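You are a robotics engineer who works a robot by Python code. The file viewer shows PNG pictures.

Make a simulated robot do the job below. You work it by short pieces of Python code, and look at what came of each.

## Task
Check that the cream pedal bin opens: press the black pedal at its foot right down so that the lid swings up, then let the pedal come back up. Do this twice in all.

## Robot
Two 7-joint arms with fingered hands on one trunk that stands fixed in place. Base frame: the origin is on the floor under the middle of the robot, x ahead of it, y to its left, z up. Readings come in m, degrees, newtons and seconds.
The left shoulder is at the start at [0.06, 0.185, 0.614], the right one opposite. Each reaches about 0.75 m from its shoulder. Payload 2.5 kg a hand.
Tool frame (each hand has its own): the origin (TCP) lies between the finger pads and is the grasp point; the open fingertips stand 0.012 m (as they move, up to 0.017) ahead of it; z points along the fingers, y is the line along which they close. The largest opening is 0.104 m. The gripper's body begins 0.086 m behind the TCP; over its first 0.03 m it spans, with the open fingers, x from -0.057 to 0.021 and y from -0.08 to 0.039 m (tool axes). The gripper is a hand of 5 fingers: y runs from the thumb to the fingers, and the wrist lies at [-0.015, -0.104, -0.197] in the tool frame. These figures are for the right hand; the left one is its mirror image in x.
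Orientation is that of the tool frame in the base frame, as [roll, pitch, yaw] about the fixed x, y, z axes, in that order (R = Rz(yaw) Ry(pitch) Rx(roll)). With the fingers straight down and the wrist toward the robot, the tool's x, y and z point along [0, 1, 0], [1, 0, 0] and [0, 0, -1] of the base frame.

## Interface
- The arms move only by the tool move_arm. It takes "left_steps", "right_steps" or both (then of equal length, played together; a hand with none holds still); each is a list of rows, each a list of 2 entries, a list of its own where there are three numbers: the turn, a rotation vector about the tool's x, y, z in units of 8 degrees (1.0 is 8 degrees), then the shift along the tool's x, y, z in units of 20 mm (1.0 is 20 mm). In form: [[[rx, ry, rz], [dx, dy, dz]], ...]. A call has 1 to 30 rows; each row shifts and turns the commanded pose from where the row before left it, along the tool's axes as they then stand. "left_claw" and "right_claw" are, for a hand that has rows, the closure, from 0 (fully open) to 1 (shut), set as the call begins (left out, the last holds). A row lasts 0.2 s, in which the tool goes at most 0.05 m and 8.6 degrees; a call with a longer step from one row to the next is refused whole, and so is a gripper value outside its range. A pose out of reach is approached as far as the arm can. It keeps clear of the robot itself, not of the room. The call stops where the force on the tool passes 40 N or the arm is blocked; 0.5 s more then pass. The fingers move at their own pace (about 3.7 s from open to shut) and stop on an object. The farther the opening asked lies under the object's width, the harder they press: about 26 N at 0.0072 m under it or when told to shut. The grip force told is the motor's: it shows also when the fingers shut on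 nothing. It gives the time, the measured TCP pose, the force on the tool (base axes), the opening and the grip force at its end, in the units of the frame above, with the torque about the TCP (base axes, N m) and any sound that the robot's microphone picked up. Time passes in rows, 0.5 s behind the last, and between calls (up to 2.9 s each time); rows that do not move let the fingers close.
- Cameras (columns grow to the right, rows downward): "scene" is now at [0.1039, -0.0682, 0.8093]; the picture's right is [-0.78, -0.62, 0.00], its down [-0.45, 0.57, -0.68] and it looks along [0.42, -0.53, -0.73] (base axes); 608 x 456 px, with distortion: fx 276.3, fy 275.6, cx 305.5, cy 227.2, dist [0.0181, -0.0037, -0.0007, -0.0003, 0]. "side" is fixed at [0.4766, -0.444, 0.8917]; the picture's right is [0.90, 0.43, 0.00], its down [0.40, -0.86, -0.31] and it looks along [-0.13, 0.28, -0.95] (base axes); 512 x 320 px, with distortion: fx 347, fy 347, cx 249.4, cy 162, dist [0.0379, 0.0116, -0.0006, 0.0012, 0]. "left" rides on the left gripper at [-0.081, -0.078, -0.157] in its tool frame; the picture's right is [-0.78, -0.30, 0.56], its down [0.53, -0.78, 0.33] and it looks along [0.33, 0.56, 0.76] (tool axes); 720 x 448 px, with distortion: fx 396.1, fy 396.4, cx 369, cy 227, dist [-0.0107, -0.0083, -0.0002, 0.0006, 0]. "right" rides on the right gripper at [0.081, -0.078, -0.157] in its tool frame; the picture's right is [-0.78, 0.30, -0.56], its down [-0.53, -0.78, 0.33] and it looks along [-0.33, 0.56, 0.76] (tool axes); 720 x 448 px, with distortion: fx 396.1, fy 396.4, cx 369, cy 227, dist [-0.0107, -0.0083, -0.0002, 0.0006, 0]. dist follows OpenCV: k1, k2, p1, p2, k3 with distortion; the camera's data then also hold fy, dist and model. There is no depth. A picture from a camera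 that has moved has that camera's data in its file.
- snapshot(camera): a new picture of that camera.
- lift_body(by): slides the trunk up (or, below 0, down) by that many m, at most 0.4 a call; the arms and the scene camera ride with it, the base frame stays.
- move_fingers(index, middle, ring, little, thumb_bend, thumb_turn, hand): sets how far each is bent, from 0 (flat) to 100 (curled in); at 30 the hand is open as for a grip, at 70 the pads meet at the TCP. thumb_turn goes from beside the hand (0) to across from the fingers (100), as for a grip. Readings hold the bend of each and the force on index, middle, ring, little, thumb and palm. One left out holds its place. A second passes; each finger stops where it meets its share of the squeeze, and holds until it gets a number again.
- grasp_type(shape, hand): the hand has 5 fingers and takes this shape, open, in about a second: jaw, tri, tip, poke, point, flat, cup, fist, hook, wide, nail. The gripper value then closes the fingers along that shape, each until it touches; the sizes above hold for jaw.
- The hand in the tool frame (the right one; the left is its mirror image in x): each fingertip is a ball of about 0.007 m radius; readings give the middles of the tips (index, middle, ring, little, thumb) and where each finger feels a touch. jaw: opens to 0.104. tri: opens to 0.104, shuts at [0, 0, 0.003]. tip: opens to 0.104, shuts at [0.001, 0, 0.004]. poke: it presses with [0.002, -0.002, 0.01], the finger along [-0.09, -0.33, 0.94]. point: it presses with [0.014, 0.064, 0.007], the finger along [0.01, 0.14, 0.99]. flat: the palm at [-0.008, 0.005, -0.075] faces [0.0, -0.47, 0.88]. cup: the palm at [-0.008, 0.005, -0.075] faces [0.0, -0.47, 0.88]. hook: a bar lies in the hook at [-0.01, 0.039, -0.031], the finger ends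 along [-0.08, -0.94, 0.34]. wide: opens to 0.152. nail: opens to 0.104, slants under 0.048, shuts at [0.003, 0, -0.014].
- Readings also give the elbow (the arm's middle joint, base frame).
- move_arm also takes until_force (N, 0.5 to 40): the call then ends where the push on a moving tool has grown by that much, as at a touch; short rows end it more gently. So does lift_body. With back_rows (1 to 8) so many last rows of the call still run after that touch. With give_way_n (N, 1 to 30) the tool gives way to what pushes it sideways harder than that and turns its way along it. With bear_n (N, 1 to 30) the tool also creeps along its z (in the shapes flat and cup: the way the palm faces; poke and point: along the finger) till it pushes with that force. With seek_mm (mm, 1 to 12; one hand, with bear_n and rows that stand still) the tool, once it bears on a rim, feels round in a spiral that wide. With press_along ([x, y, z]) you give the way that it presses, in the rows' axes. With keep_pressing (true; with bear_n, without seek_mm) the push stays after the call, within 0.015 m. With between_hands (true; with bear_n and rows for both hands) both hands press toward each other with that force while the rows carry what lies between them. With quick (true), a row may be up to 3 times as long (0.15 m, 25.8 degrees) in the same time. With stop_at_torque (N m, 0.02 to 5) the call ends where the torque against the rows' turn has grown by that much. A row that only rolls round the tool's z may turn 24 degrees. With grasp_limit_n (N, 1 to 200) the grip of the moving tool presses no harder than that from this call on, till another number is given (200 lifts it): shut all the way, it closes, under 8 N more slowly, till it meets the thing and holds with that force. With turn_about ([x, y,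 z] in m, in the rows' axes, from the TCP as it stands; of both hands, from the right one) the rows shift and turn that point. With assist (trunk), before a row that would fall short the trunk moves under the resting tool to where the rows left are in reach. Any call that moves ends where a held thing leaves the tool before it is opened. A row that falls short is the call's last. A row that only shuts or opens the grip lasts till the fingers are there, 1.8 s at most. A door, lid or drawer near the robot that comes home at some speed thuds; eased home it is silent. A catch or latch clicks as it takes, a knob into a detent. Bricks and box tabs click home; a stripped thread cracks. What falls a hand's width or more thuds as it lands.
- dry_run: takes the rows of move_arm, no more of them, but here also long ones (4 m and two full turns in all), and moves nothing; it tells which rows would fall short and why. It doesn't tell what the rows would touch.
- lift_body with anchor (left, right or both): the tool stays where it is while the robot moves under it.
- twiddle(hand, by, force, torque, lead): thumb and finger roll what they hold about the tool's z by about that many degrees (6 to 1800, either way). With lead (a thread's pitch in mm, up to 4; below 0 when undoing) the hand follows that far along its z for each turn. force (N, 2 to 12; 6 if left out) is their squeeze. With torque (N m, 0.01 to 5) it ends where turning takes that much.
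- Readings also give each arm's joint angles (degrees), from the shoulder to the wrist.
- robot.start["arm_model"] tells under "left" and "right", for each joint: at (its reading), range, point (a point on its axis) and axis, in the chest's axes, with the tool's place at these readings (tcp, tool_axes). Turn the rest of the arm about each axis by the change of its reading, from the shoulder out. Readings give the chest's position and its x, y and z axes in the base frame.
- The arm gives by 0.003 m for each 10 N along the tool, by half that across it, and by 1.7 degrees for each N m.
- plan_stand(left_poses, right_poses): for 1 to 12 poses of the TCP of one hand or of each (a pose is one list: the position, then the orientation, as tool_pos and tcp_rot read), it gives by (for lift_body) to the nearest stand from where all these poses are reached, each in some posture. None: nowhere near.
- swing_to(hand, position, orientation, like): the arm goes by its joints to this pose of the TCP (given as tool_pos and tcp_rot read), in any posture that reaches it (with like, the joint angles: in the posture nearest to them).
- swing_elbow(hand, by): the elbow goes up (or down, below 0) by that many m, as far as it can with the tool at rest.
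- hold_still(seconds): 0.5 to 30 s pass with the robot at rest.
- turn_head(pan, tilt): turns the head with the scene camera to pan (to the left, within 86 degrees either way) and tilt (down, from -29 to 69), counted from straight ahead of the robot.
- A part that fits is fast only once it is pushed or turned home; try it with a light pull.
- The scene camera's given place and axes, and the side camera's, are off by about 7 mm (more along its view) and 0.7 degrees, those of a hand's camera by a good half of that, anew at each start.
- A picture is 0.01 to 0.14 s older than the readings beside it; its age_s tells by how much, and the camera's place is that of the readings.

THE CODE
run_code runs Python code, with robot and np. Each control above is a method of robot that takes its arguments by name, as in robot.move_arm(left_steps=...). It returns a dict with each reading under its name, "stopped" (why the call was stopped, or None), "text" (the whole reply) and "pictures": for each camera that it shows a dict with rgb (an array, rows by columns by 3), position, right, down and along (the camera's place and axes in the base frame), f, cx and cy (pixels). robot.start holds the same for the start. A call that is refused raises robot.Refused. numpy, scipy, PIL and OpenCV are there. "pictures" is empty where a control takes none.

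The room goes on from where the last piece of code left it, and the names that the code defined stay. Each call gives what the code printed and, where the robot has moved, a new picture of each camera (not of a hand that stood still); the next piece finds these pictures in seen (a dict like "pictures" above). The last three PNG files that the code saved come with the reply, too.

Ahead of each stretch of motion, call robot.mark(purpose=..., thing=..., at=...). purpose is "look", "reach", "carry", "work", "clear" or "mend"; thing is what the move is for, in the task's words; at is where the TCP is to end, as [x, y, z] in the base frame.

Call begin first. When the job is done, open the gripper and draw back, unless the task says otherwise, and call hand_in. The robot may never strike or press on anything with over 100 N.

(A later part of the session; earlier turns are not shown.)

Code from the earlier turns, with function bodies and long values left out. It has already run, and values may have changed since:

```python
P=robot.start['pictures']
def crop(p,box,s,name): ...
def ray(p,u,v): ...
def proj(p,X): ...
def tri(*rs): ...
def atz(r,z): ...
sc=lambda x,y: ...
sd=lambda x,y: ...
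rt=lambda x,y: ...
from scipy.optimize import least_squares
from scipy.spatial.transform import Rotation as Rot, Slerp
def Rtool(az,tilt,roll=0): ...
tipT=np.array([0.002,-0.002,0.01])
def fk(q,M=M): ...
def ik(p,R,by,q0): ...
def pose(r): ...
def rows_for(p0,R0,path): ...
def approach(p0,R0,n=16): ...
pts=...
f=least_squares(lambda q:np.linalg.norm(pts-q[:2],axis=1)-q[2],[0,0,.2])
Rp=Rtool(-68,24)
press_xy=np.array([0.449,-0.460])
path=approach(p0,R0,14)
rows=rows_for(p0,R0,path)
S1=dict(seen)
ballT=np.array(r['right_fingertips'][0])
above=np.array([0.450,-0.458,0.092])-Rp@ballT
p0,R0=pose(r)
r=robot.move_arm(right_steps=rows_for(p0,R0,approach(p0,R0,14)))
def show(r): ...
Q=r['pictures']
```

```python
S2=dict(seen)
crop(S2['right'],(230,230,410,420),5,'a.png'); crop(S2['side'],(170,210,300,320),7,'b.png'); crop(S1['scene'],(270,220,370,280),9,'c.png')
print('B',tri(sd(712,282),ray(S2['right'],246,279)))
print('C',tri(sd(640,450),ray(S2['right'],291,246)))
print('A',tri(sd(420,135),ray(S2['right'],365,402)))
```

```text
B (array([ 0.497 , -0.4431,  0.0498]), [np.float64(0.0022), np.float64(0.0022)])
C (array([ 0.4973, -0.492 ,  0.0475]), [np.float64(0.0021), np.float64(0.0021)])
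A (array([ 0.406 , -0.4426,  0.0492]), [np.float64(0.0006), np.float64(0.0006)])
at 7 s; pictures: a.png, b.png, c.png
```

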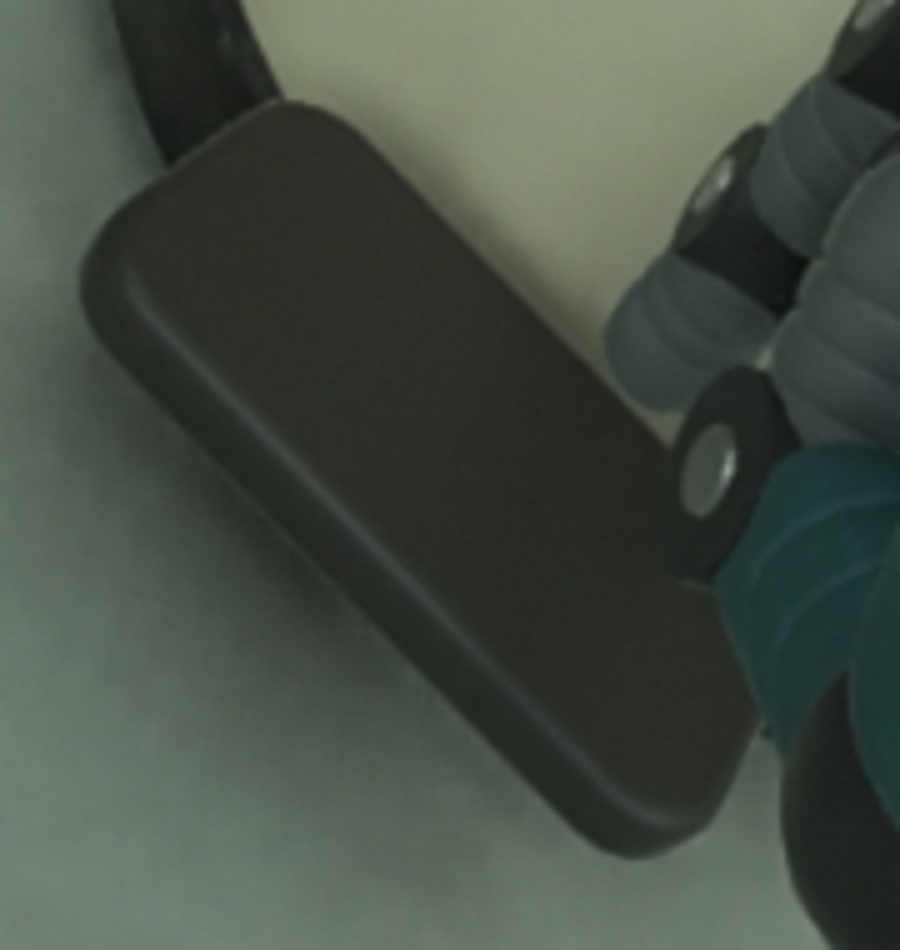

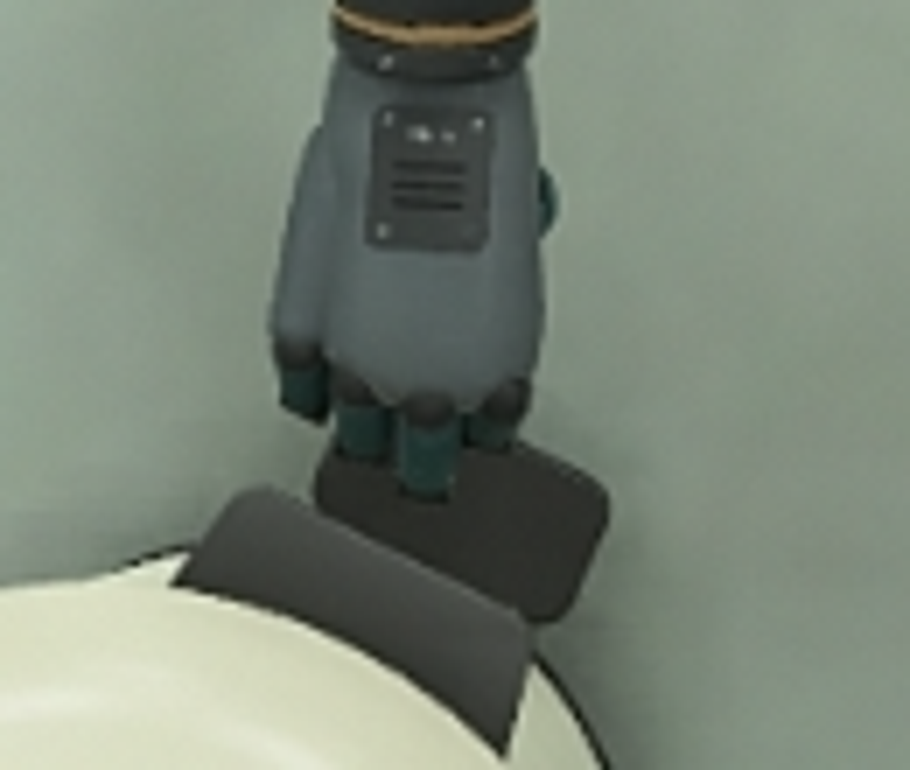

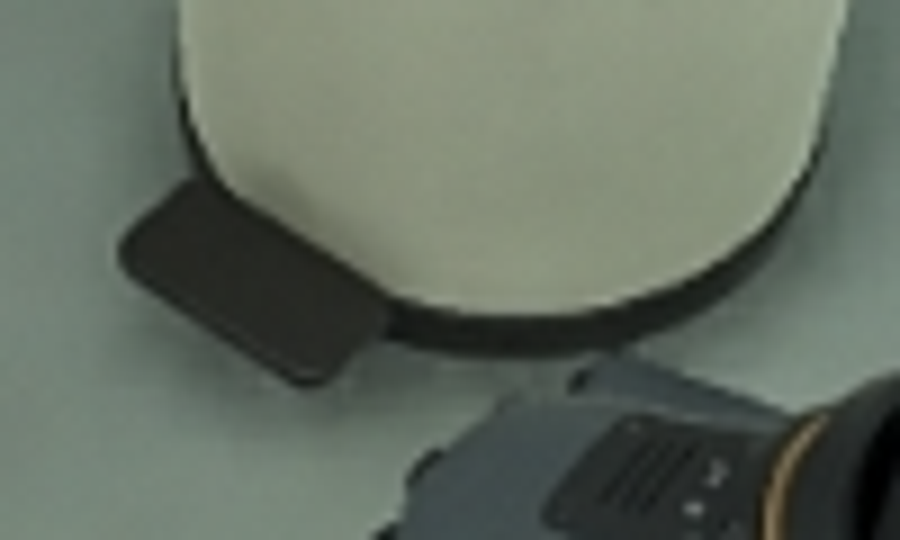

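```python
print([atz(ray(S2['right'],*c),0.052) for c in [(256,288),(354,390),(300,256),(362,318)]], atz(ray(S2['side'],231,281),0.125))
ballT=np.array(r['right_fingertips'][0])
def tcp_for(z,xy=(0.450,-0.461)): return np.r_[xy,z]-Rp@ballT
p0,R0=pose(r)
path=[(tcp_for(0.083,(0.449,-0.456)),Rp),(tcp_for(0.076,(0.450,-0.460)),Rp)]+[(tcp_for(z),Rp) for z in np.arange(0.070,0.0199,-0.005)]
robot.mark(purpose='work',thing='black pedal of the cream pedal bin',at=[float(v) for v in path[-1][0]])
r=robot.move_arm(right_steps=rows_for(p0,R0,path),until_force=18)
show(r)
```

```text
[array([ 0.4877, -0.4417,  0.052 ]), array([ 0.416 , -0.4405,  0.052 ]), array([ 0.4862, -0.4858,  0.052 ]), array([ 0.4329, -0.4865,  0.052 ])] [ 0.4462 -0.4695  0.125 ]
stopped stopped in row 11 (right hand): the force on the tool changed by as much as was asked; the commanded pose now lies on the row's line, as far along as the tool got ball [ 0.4519 -0.4622  0.0503]
time: 9.8
right_tool_pos: [0.4491, -0.4614, 0.0524]
right_tcp_rot: [155.2, -0.2, 22.0]
right_contact_force: [-1.4, 1.5, 6.4]
right_torque: [-0.05, -0.02, 0.03]
right_width: 0.0002
right_finger_force: 0.1
right_shape: poke
right_bend: [71.0, 93.0, 95.0, 96.0, 100.0, 100.0]
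right_finger forces: [5.8, 0.0, 0.0, 0.0, 0.0, 0.0]
right_fingertips: [[0.0023, 0.0007, 0.0027], [-0.0088, -0.004, -0.0465], [-0.0255, -0.0064, -0.055], [-0.0368, -0.0081, -0.0618], [0.0057, -0.0027, -0.0411]]
right_touch: [[0.0035, 0.003, 0.0108], -, -, -, -]
right_joint angles: [12.7, 13.8, 4.3, 57.1, -55.1, -52.1, 92.3]
right_elbow: [0.1352, -0.2514, 0.2868]
right joints allow a turn about the tool's z of: [40.0, -80.0]
chest position: [0.0017, -0.0005, 0.5391]
heard: thud
stopped in row 11 (right hand): the force on the tool changed by as much as was asked; the commanded pose now lies on the row's line, as far along as the tool got
at 10 s; pictures: scene, right, side
```

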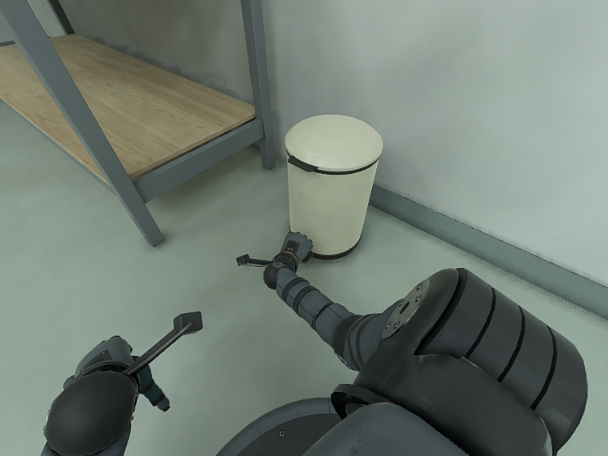

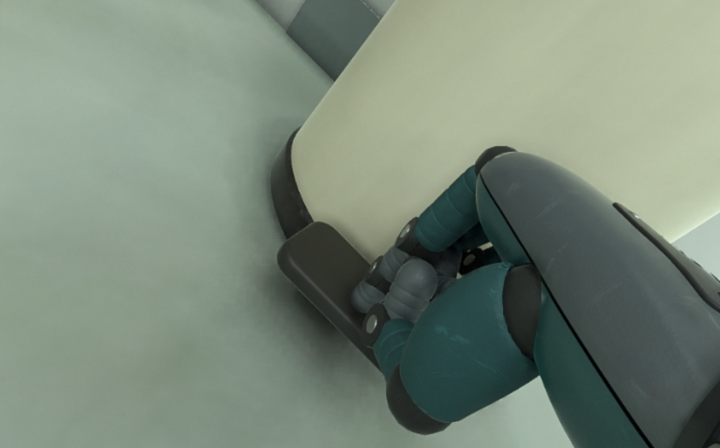

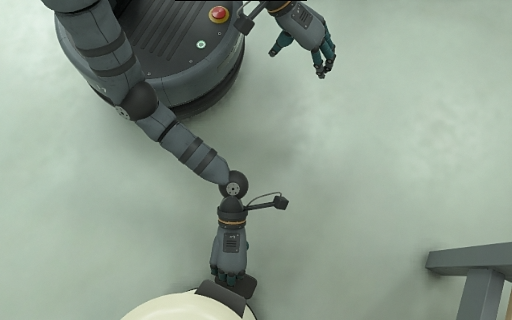

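```python
S3=dict(seen)
def vert(dzs): return [[[0,0,0],list(Rp.T@np.array([0,0,d])/0.02)] for d in dzs]
print(robot.dry_run(right_steps=vert([0]))['text'])
robot.mark(purpose='work',thing='black pedal of the cream pedal bin',at=[float(v) for v in tcp_for(0.030)])
r=robot.move_arm(right_steps=vert([-0.003]*6))
show(r)
print(robot.dry_run(right_steps=vert([0]))['text'])
```

```text
every row is in reach
right fingertips at the last pose, as now bent (base frame): [[0.449, -0.462, 0.047], [0.429, -0.443, 0.091], [0.412, -0.444, 0.097], [0.4, -0.445, 0.102], [0.445, -0.441, 0.086]]
stopped None ball [ 0.4521 -0.4609  0.035 ]
time: 11.5
right_tool_pos: [0.449, -0.4626, 0.0377]
right_tcp_rot: [155.4, -0.4, 21.6]
right_contact_force: [-0.9, 0.3, 12.5]
right_torque: [-0.01, -0.06, 0.0]
right_width: 0.0002
right_finger_force: 0.1
right_shape: poke
right_bend: [71.0, 93.0, 95.0, 96.0, 100.0, 100.0]
right_finger forces: [12.3, 0.0, 0.1, 0.0, 0.1, 0.0]
right_fingertips: [[0.0035, -0.0015, 0.0023], [-0.0088, -0.004, -0.0465], [-0.0255, -0.0064, -0.055], [-0.0368, -0.0081, -0.0618], [0.0058, -0.0041, -0.0409]]
right_touch: [[0.0057, 0.0024, 0.0093], -, -, -, -]
right_joint angles: [15.0, 13.8, 3.5, 50.4, -58.0, -50.0, 97.8]
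right_elbow: [0.1466, -0.25, 0.2916]
right joints allow a turn about the tool's z of: [30.0, -80.0]
chest position: [0.0007, -0.0003, 0.5382]
every row is in reach
right fingertips at the last pose, as now bent (base frame): [[0.449, -0.46, 0.03], [0.429, -0.443, 0.073], [0.412, -0.444, 0.079], [0.4, -0.445, 0.084], [0.444, -0.44, 0.068]]
at 12 s; pictures: scene, right, side
```

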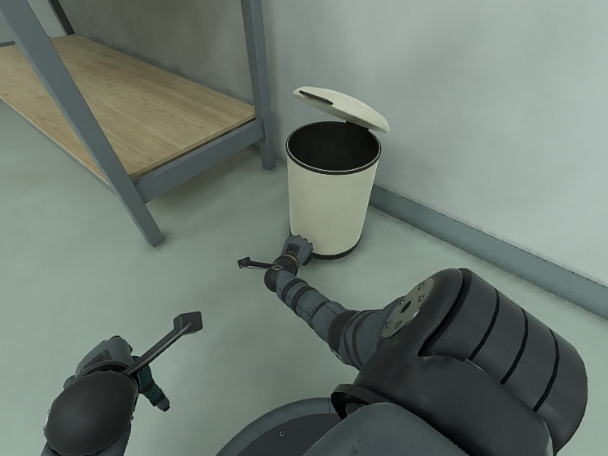

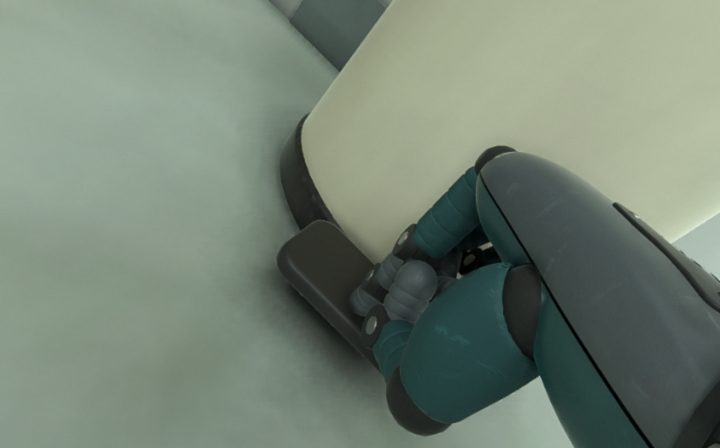

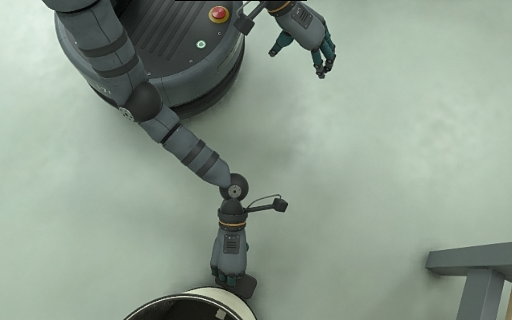

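```python
S4=dict(seen)
def lidang(p,u,v):
    o,d=ray(p,u,v); X=o+d*(0.452-o[0])/d[0]
    return X.round(3),np.degrees(np.arctan2(X[2]-0.365,X[1]+0.742)).round(1),np.hypot(X[2]-0.365,X[1]+0.742).round(3)
print(lidang(S4['scene'],316,96),lidang(S1['scene'],298,166))
crop(S4['scene'],(270,70,410,200),6,'a.png'); crop(S4['right'],(250,190,410,390),5,'b.png'); crop(S3['right'],(250,190,410,390),5,'c.png')
def atx(r_,x): o,d=r_; return (o+d*(x-o[0])/d[0]).round(4)
for S,c in ((S2,[(247,284),(288,250)]),(S3,[(278,253),(316,222)]),(S4,[(277,255),(316,220)])):
    print([atx(ray(S['right'],*k),0.494) for k in c])
```

```text
(array([ 0.452, -0.543,  0.5  ]), np.float64(34.2), np.float64(0.241)) (array([ 0.452, -0.481,  0.363]), np.float64(-0.4), np.float64(0.261))
[array([ 0.494 , -0.4516,  0.0394]), array([ 0.494 , -0.4854,  0.049 ])]
[array([ 0.494 , -0.4472,  0.0437]), array([ 0.494 , -0.4762,  0.0516])]
[array([ 0.494 , -0.4612,  0.0186]), array([ 0.494 , -0.4863,  0.0333])]
at 12 s; pictures: a.png, b.png, c.png
```

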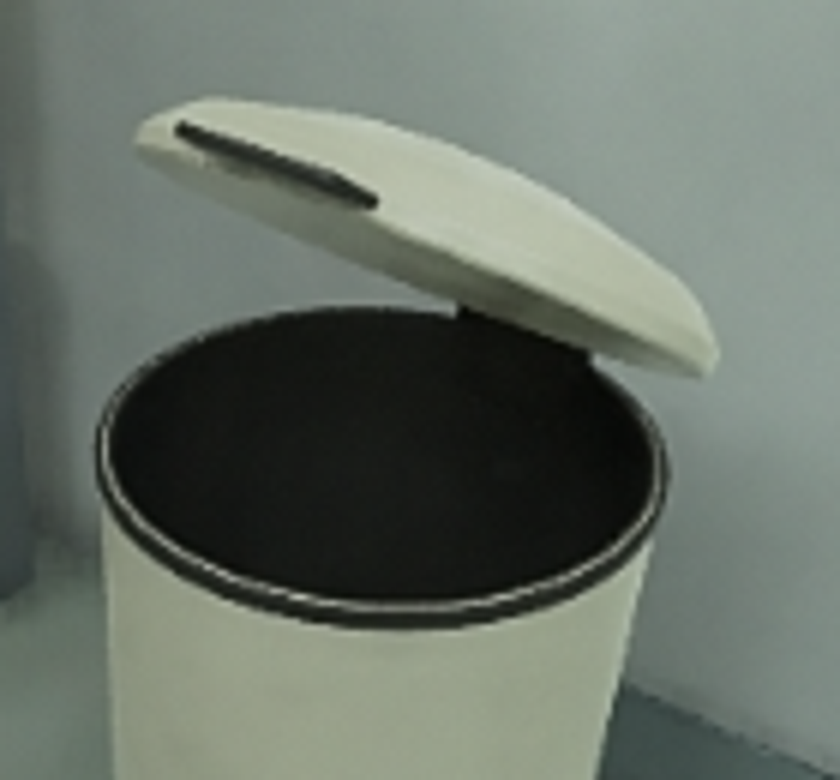

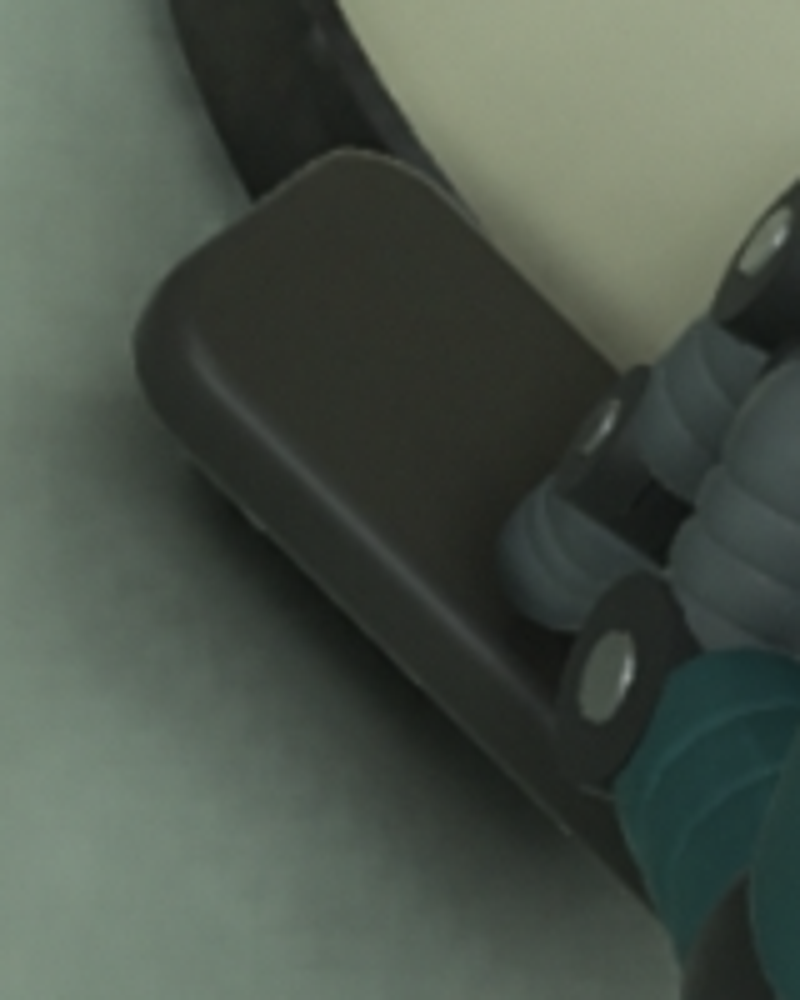

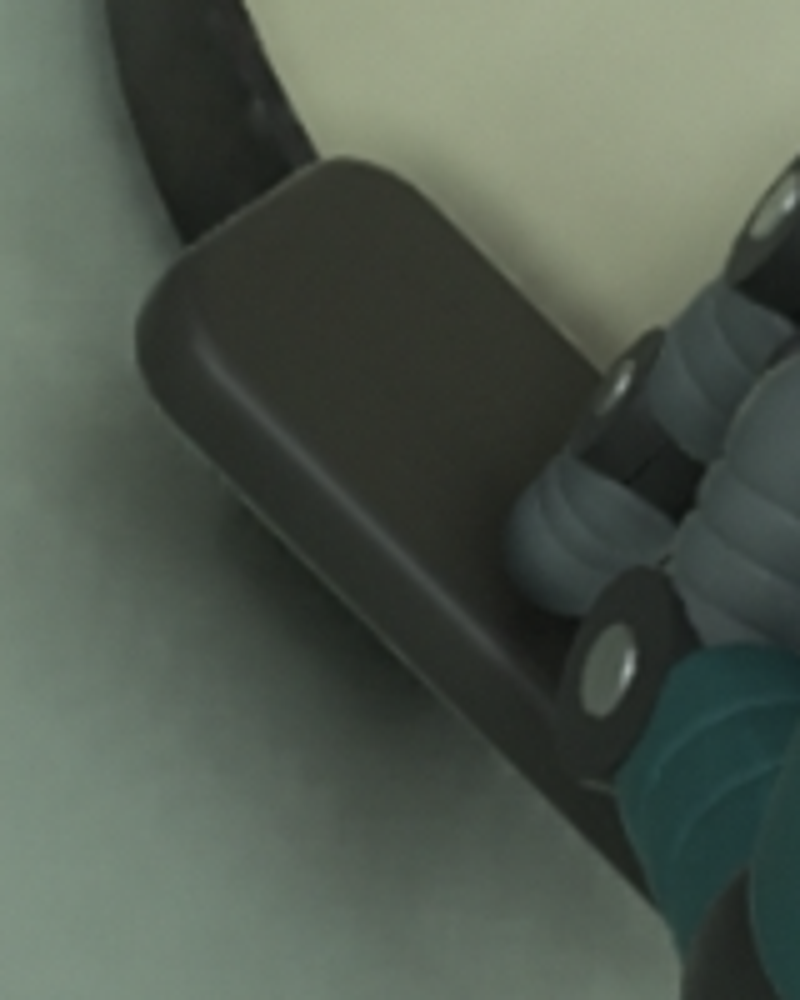

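```python
def shift(ds): return [[[0,0,0],list(Rp.T@np.array(d)/0.02)] for d in ds]
robot.mark(purpose='work',thing='black pedal of the cream pedal bin',at=[float(v) for v in tcp_for(0.015,(0.449,-0.464))])
r=robot.move_arm(right_steps=shift([[0,-0.0004,-0.003]]*5))
show(r)
```

```text
stopped None ball [ 0.4507 -0.4636  0.0218]
time: 13.2
right_tool_pos: [0.4484, -0.463, 0.0246]
right_tcp_rot: [155.5, -0.3, 21.7]
right_contact_force: [-3.2, 4.4, 14.0]
right_torque: [-0.03, -0.08, 0.01]
right_width: 0.0002
right_finger_force: 0.1
right_shape: poke
right_bend: [71.0, 93.0, 95.0, 96.0, 100.0, 100.0]
right_finger forces: [14.7, 0.0, 0.0, 0.1, 0.1, 0.1]
right_fingertips: [[0.0019, 0.0001, 0.0031], [-0.0088, -0.004, -0.0465], [-0.0255, -0.0064, -0.055], [-0.0368, -0.0081, -0.0618], [0.0058, -0.0041, -0.0409]]
right_touch: [[0.0043, 0.0028, 0.0111], -, -, -, -]
right_joint angles: [17.8, 14.0, 1.9, 42.7, -61.2, -48.1, 103.7]
right_elbow: [0.1561, -0.2509, 0.2956]
right joints allow a turn about the tool's z of: [20.0, -120.0]
chest position: [0.0006, -0.0002, 0.5384]
heard: click
at 13 s; pictures: scene, right, side
```

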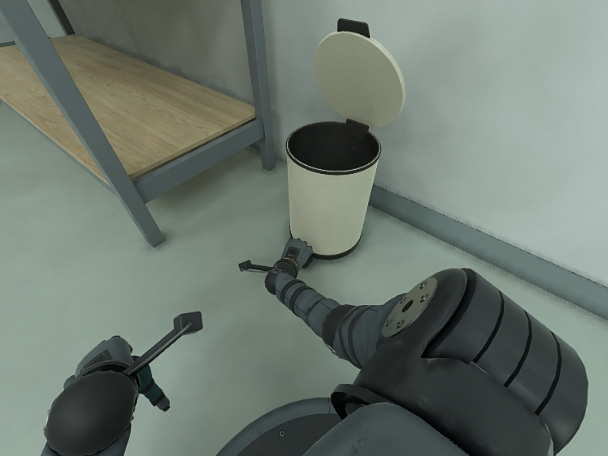

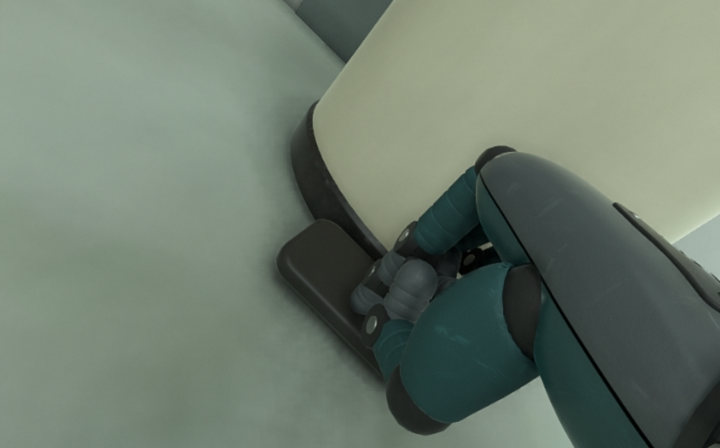

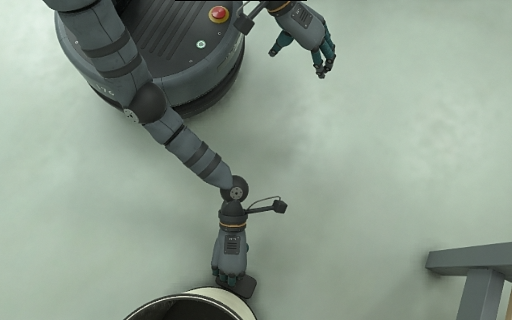

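```python
S5=dict(seen); print(lidang(S5['scene'],353,20))
r=robot.move_arm(right_steps=shift([[0,0,-0.0015]]*2))
show(r)
```

```text
(array([ 0.452, -0.66 ,  0.61 ]), np.float64(71.6), np.float64(0.258))
stopped None ball [ 0.4504 -0.4633  0.0203]
time: 14.1
right_tool_pos: [0.4495, -0.4635, 0.0229]
right_tcp_rot: [155.1, -0.5, 21.6]
right_contact_force: [-6.9, 6.6, 22.9]
right_torque: [-0.02, -0.07, 0.03]
right_width: 0.0002
right_finger_force: 0.1
right_shape: poke
right_bend: [71.0, 93.0, 95.0, 96.0, 100.0, 100.0]
right_finger forces: [22.4, 0.1, 0.0, 0.0, 0.0, 0.1]
right_fingertips: [[0.0009, -0.001, 0.0024], [-0.0088, -0.004, -0.0465], [-0.0255, -0.0064, -0.055], [-0.0368, -0.0081, -0.0618], [0.0058, -0.0041, -0.0409]]
right_touch: [[0.0048, 0.0027, 0.0103], -, -, -, -]
right_joint angles: [18.3, 14.1, 1.6, 41.6, -61.9, -47.9, 104.8]
right_elbow: [0.1585, -0.253, 0.299]
right joints allow a turn about the tool's z of: [20.0, -120.0]
chest position: [-0.0004, 0.0006, 0.5402]
at 14 s; pictures: scene, side
```

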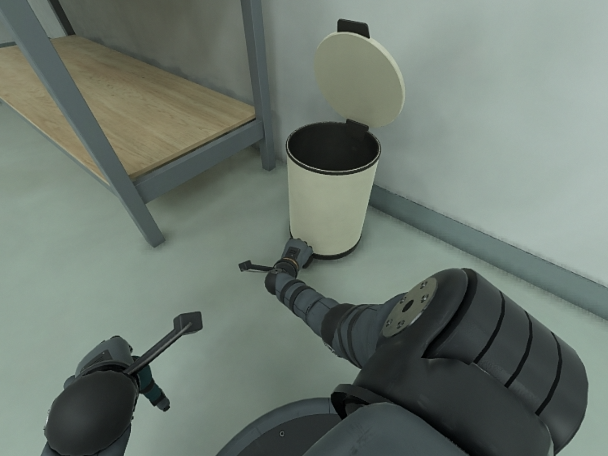

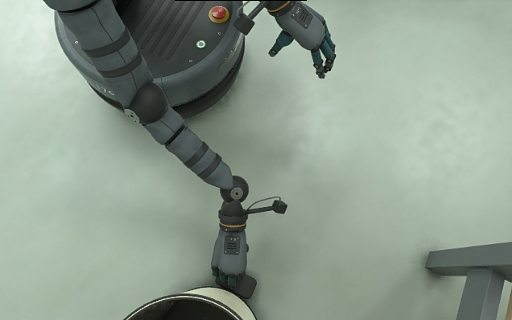

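```python
robot.mark(purpose='work',thing='black pedal of the cream pedal bin (let it come back up)',at=[float(v) for v in tcp_for(0.060,(0.449,-0.462))])
ups=[0.005,0.006,0.005,0.005,0.004,0.003,0.002,0.002,0.002,0.002,0.004,0.004,0.004]
r=robot.move_arm(right_steps=shift([[0,0.0005 if i<4 else 0,d] for i,d in enumerate(ups)]))
show(r)
```

```text
stopped None ball [ 0.4491 -0.4606  0.0593]
time: 16.9
right_tool_pos: [0.4467, -0.4603, 0.0615]
right_tcp_rot: [155.8, -0.1, 21.7]
right_contact_force: [0.2, 0.1, 0.2]
right_torque: [0.0, 0.0, 0.01]
right_width: 0.0002
right_finger_force: 0.1
right_shape: poke
right_bend: [71.0, 93.0, 95.0, 96.0, 100.0, 100.0]
right_finger forces: [0.1, 0.1, 0.0, 0.0, 0.0, 0.0]
right_fingertips: [[0.0021, 0.0001, 0.0025], [-0.0088, -0.004, -0.0465], [-0.0255, -0.0064, -0.055], [-0.0368, -0.0081, -0.0618], [0.0058, -0.0041, -0.0409]]
right_joint angles: [11.5, 13.5, 5.6, 61.4, -52.6, -53.7, 88.3]
right_elbow: [0.1349, -0.2501, 0.2854]
right joints allow a turn about the tool's z of: [50.0, -80.0]
chest position: [0.0025, -0.0013, 0.5382]
heard: thud
at 17 s; pictures: scene, right, side
```

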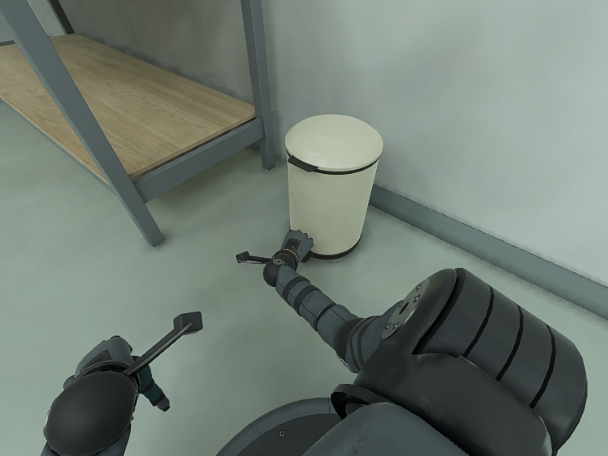

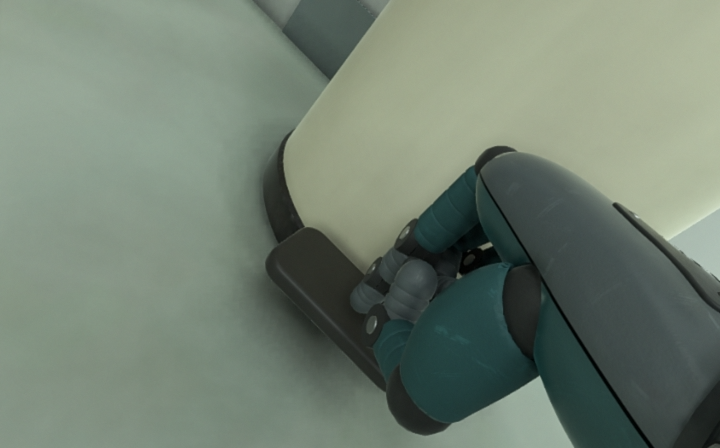

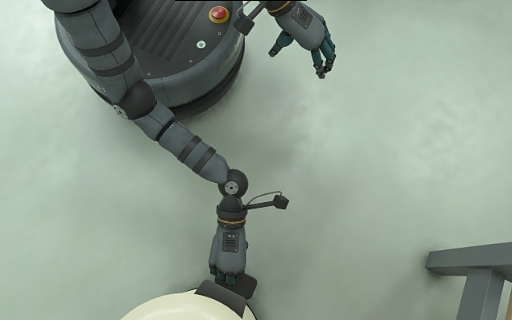

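```python
robot.mark(purpose='work',thing='black pedal of the cream pedal bin',at=[float(v) for v in tcp_for(0.013,(0.449,-0.463))])
dn=[0.004,0.004]+[0.003]*12+[0.002,0.001]
r=robot.move_arm(right_steps=shift([[0,-0.0003 if i>=11 else 0,-d] for i,d in enumerate(dn)]))
show(r)
```

```text
stopped None ball [ 0.4517 -0.4623  0.023 ]
time: 20.5
right_tool_pos: [0.4494, -0.4641, 0.0248]
right_tcp_rot: [155.2, -0.3, 21.4]
right_contact_force: [-3.0, 0.2, 15.3]
right_torque: [-0.05, -0.12, 0.0]
right_width: 0.0002
right_finger_force: 0.0
right_shape: poke
right_bend: [71.0, 93.0, 95.0, 96.0, 100.0, 100.0]
right_finger forces: [16.0, 0.0, 0.1, 0.0, 0.0, 0.0]
right_fingertips: [[0.0028, -0.0015, 0.0013], [-0.0088, -0.004, -0.0465], [-0.0255, -0.0064, -0.055], [-0.0368, -0.0081, -0.0618], [0.0058, -0.0041, -0.0409]]
right_touch: [[0.0048, 0.0023, 0.0095], -, -, -, -]
right_joint angles: [18.1, 13.9, 2.0, 41.8, -62.0, -47.9, 104.5]
right_elbow: [0.1613, -0.2515, 0.2973]
right joints allow a turn about the tool's z of: [20.0, -120.0]
chest position: [0.0011, 0.0008, 0.5392]
heard: click
at 21 s; pictures: scene, right, side
```

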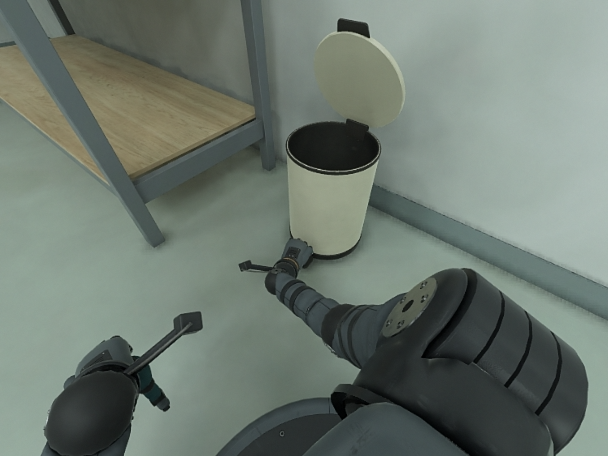

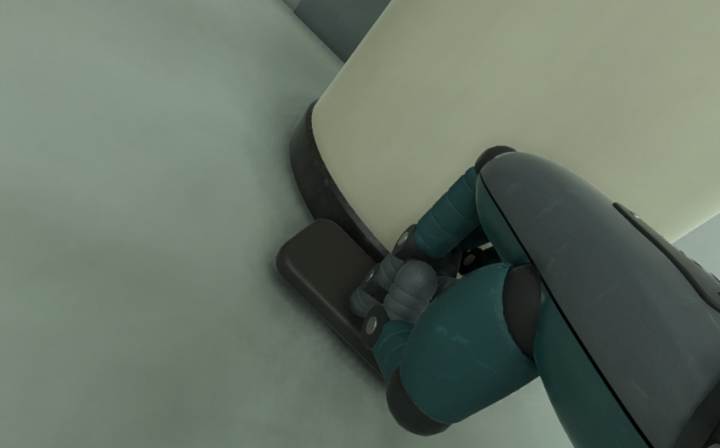

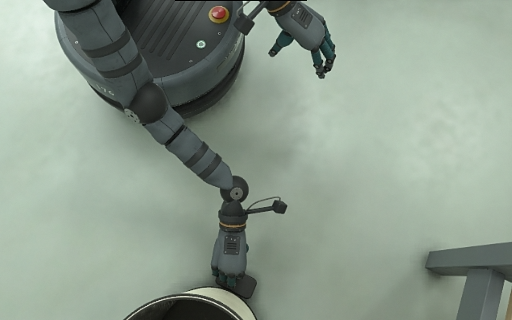

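```python
S6=dict(seen)
print('lid picture difference to press one',np.abs(S6['scene']['rgb'][10:130,310:410].astype(float)-S5['scene']['rgb'][10:130,310:410]).mean())
ups=[0.005,0.005,0.005,0.005,0.004,0.003,0.002,0.002,0.002,0.002,0.002,0.004,0.007]
rows=shift([[0,0.0004 if i<4 else 0,d] for i,d in enumerate(ups)])
pa=tcp_for(0.061,(0.449,-0.4615)); pb=np.array([0.33,-0.35,0.17]); ctl=pa+[-0.01,0.04,0.07]
Sl=Slerp([0,1],Rot.from_matrix([Rp,Rtool(-35,14)]))
ss=[0.5*t+0.5*(3*t*t-2*t**3) for t in np.arange(1,10)/9]
rows+=rows_for(pa,Rp,[((1-s)**2*pa+2*s*(1-s)*ctl+s*s*pb,Sl(s*s*0.5+0.5*s).as_matrix()) for s in ss])
t=robot.dry_run(right_steps=rows)['text']; print(t)
if t.startswith('every row'):
    robot.mark(purpose='clear',thing='black pedal of the cream pedal bin',at=[float(v) for v in pb])
    r=robot.move_arm(right_steps=rows); show(r)
    if not r['stopped']:
        r=robot.grasp_type(shape='jaw',hand='right'); print(r['right_width'],r['right_bend'],r['right_contact_force'])
```

```text
lid picture difference to press one 1.0312222222222223
every row is in reach
right fingertips at the last pose, as now bent (base frame): [[0.331, -0.346, 0.167], [0.312, -0.348, 0.214], [0.299, -0.358, 0.221], [0.29, -0.367, 0.226], [0.322, -0.337, 0.208]]
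stopped None ball [ 0.3324 -0.3485  0.1678]
time: 26.0
right_tool_pos: [0.3301, -0.3498, 0.1698]
right_tcp_rot: [166.1, -0.2, 54.9]
right_contact_force: [0.3, -0.4, -0.1]
right_torque: [0.0, -0.02, 0.01]
right_width: 0.0002
right_finger_force: 0.0
right_shape: poke
right_bend: [71.0, 93.0, 95.0, 96.0, 100.0, 100.0]
right_finger forces: [0.0, 0.1, 0.1, 0.0, 0.1, 0.1]
right_fingertips: [[0.0024, 0.0006, 0.0022], [-0.0088, -0.004, -0.0465], [-0.0255, -0.0064, -0.055], [-0.0368, -0.0081, -0.0618], [0.0058, -0.0041, -0.0409]]
right_joint angles: [-32.5, 23.9, 11.3, 128.9, -10.2, -60.3, 49.6]
right_elbow: [-0.0538, -0.2993, 0.3206]
right joints allow a turn about the tool's z of: [80.0, -60.0]
chest position: [0.0023, -0.0017, 0.5388]
heard: thud
0.0968 [32.0, 32.0, 35.0, 40.0, 34.0, 98.0] [0.3, 0.6, -0.1]
at 27 s; pictures: scene, right, side
```

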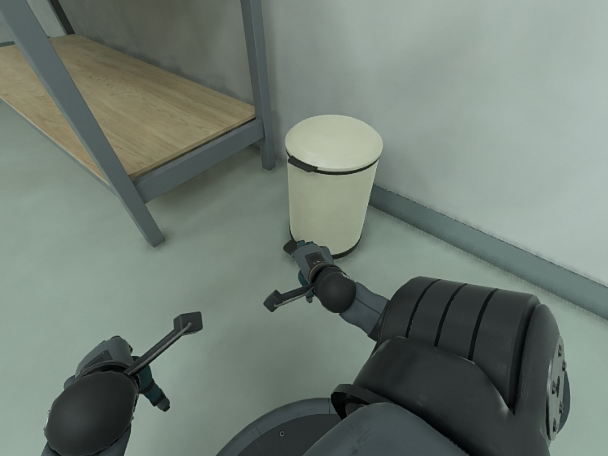

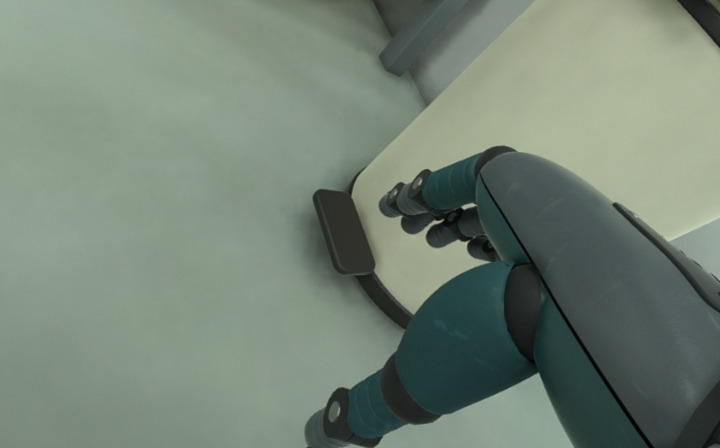

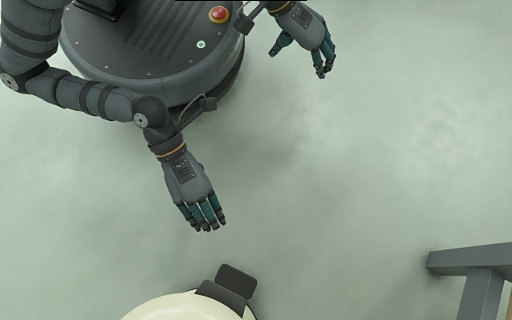

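Request:
hand_in()

```text
Handed in.
```

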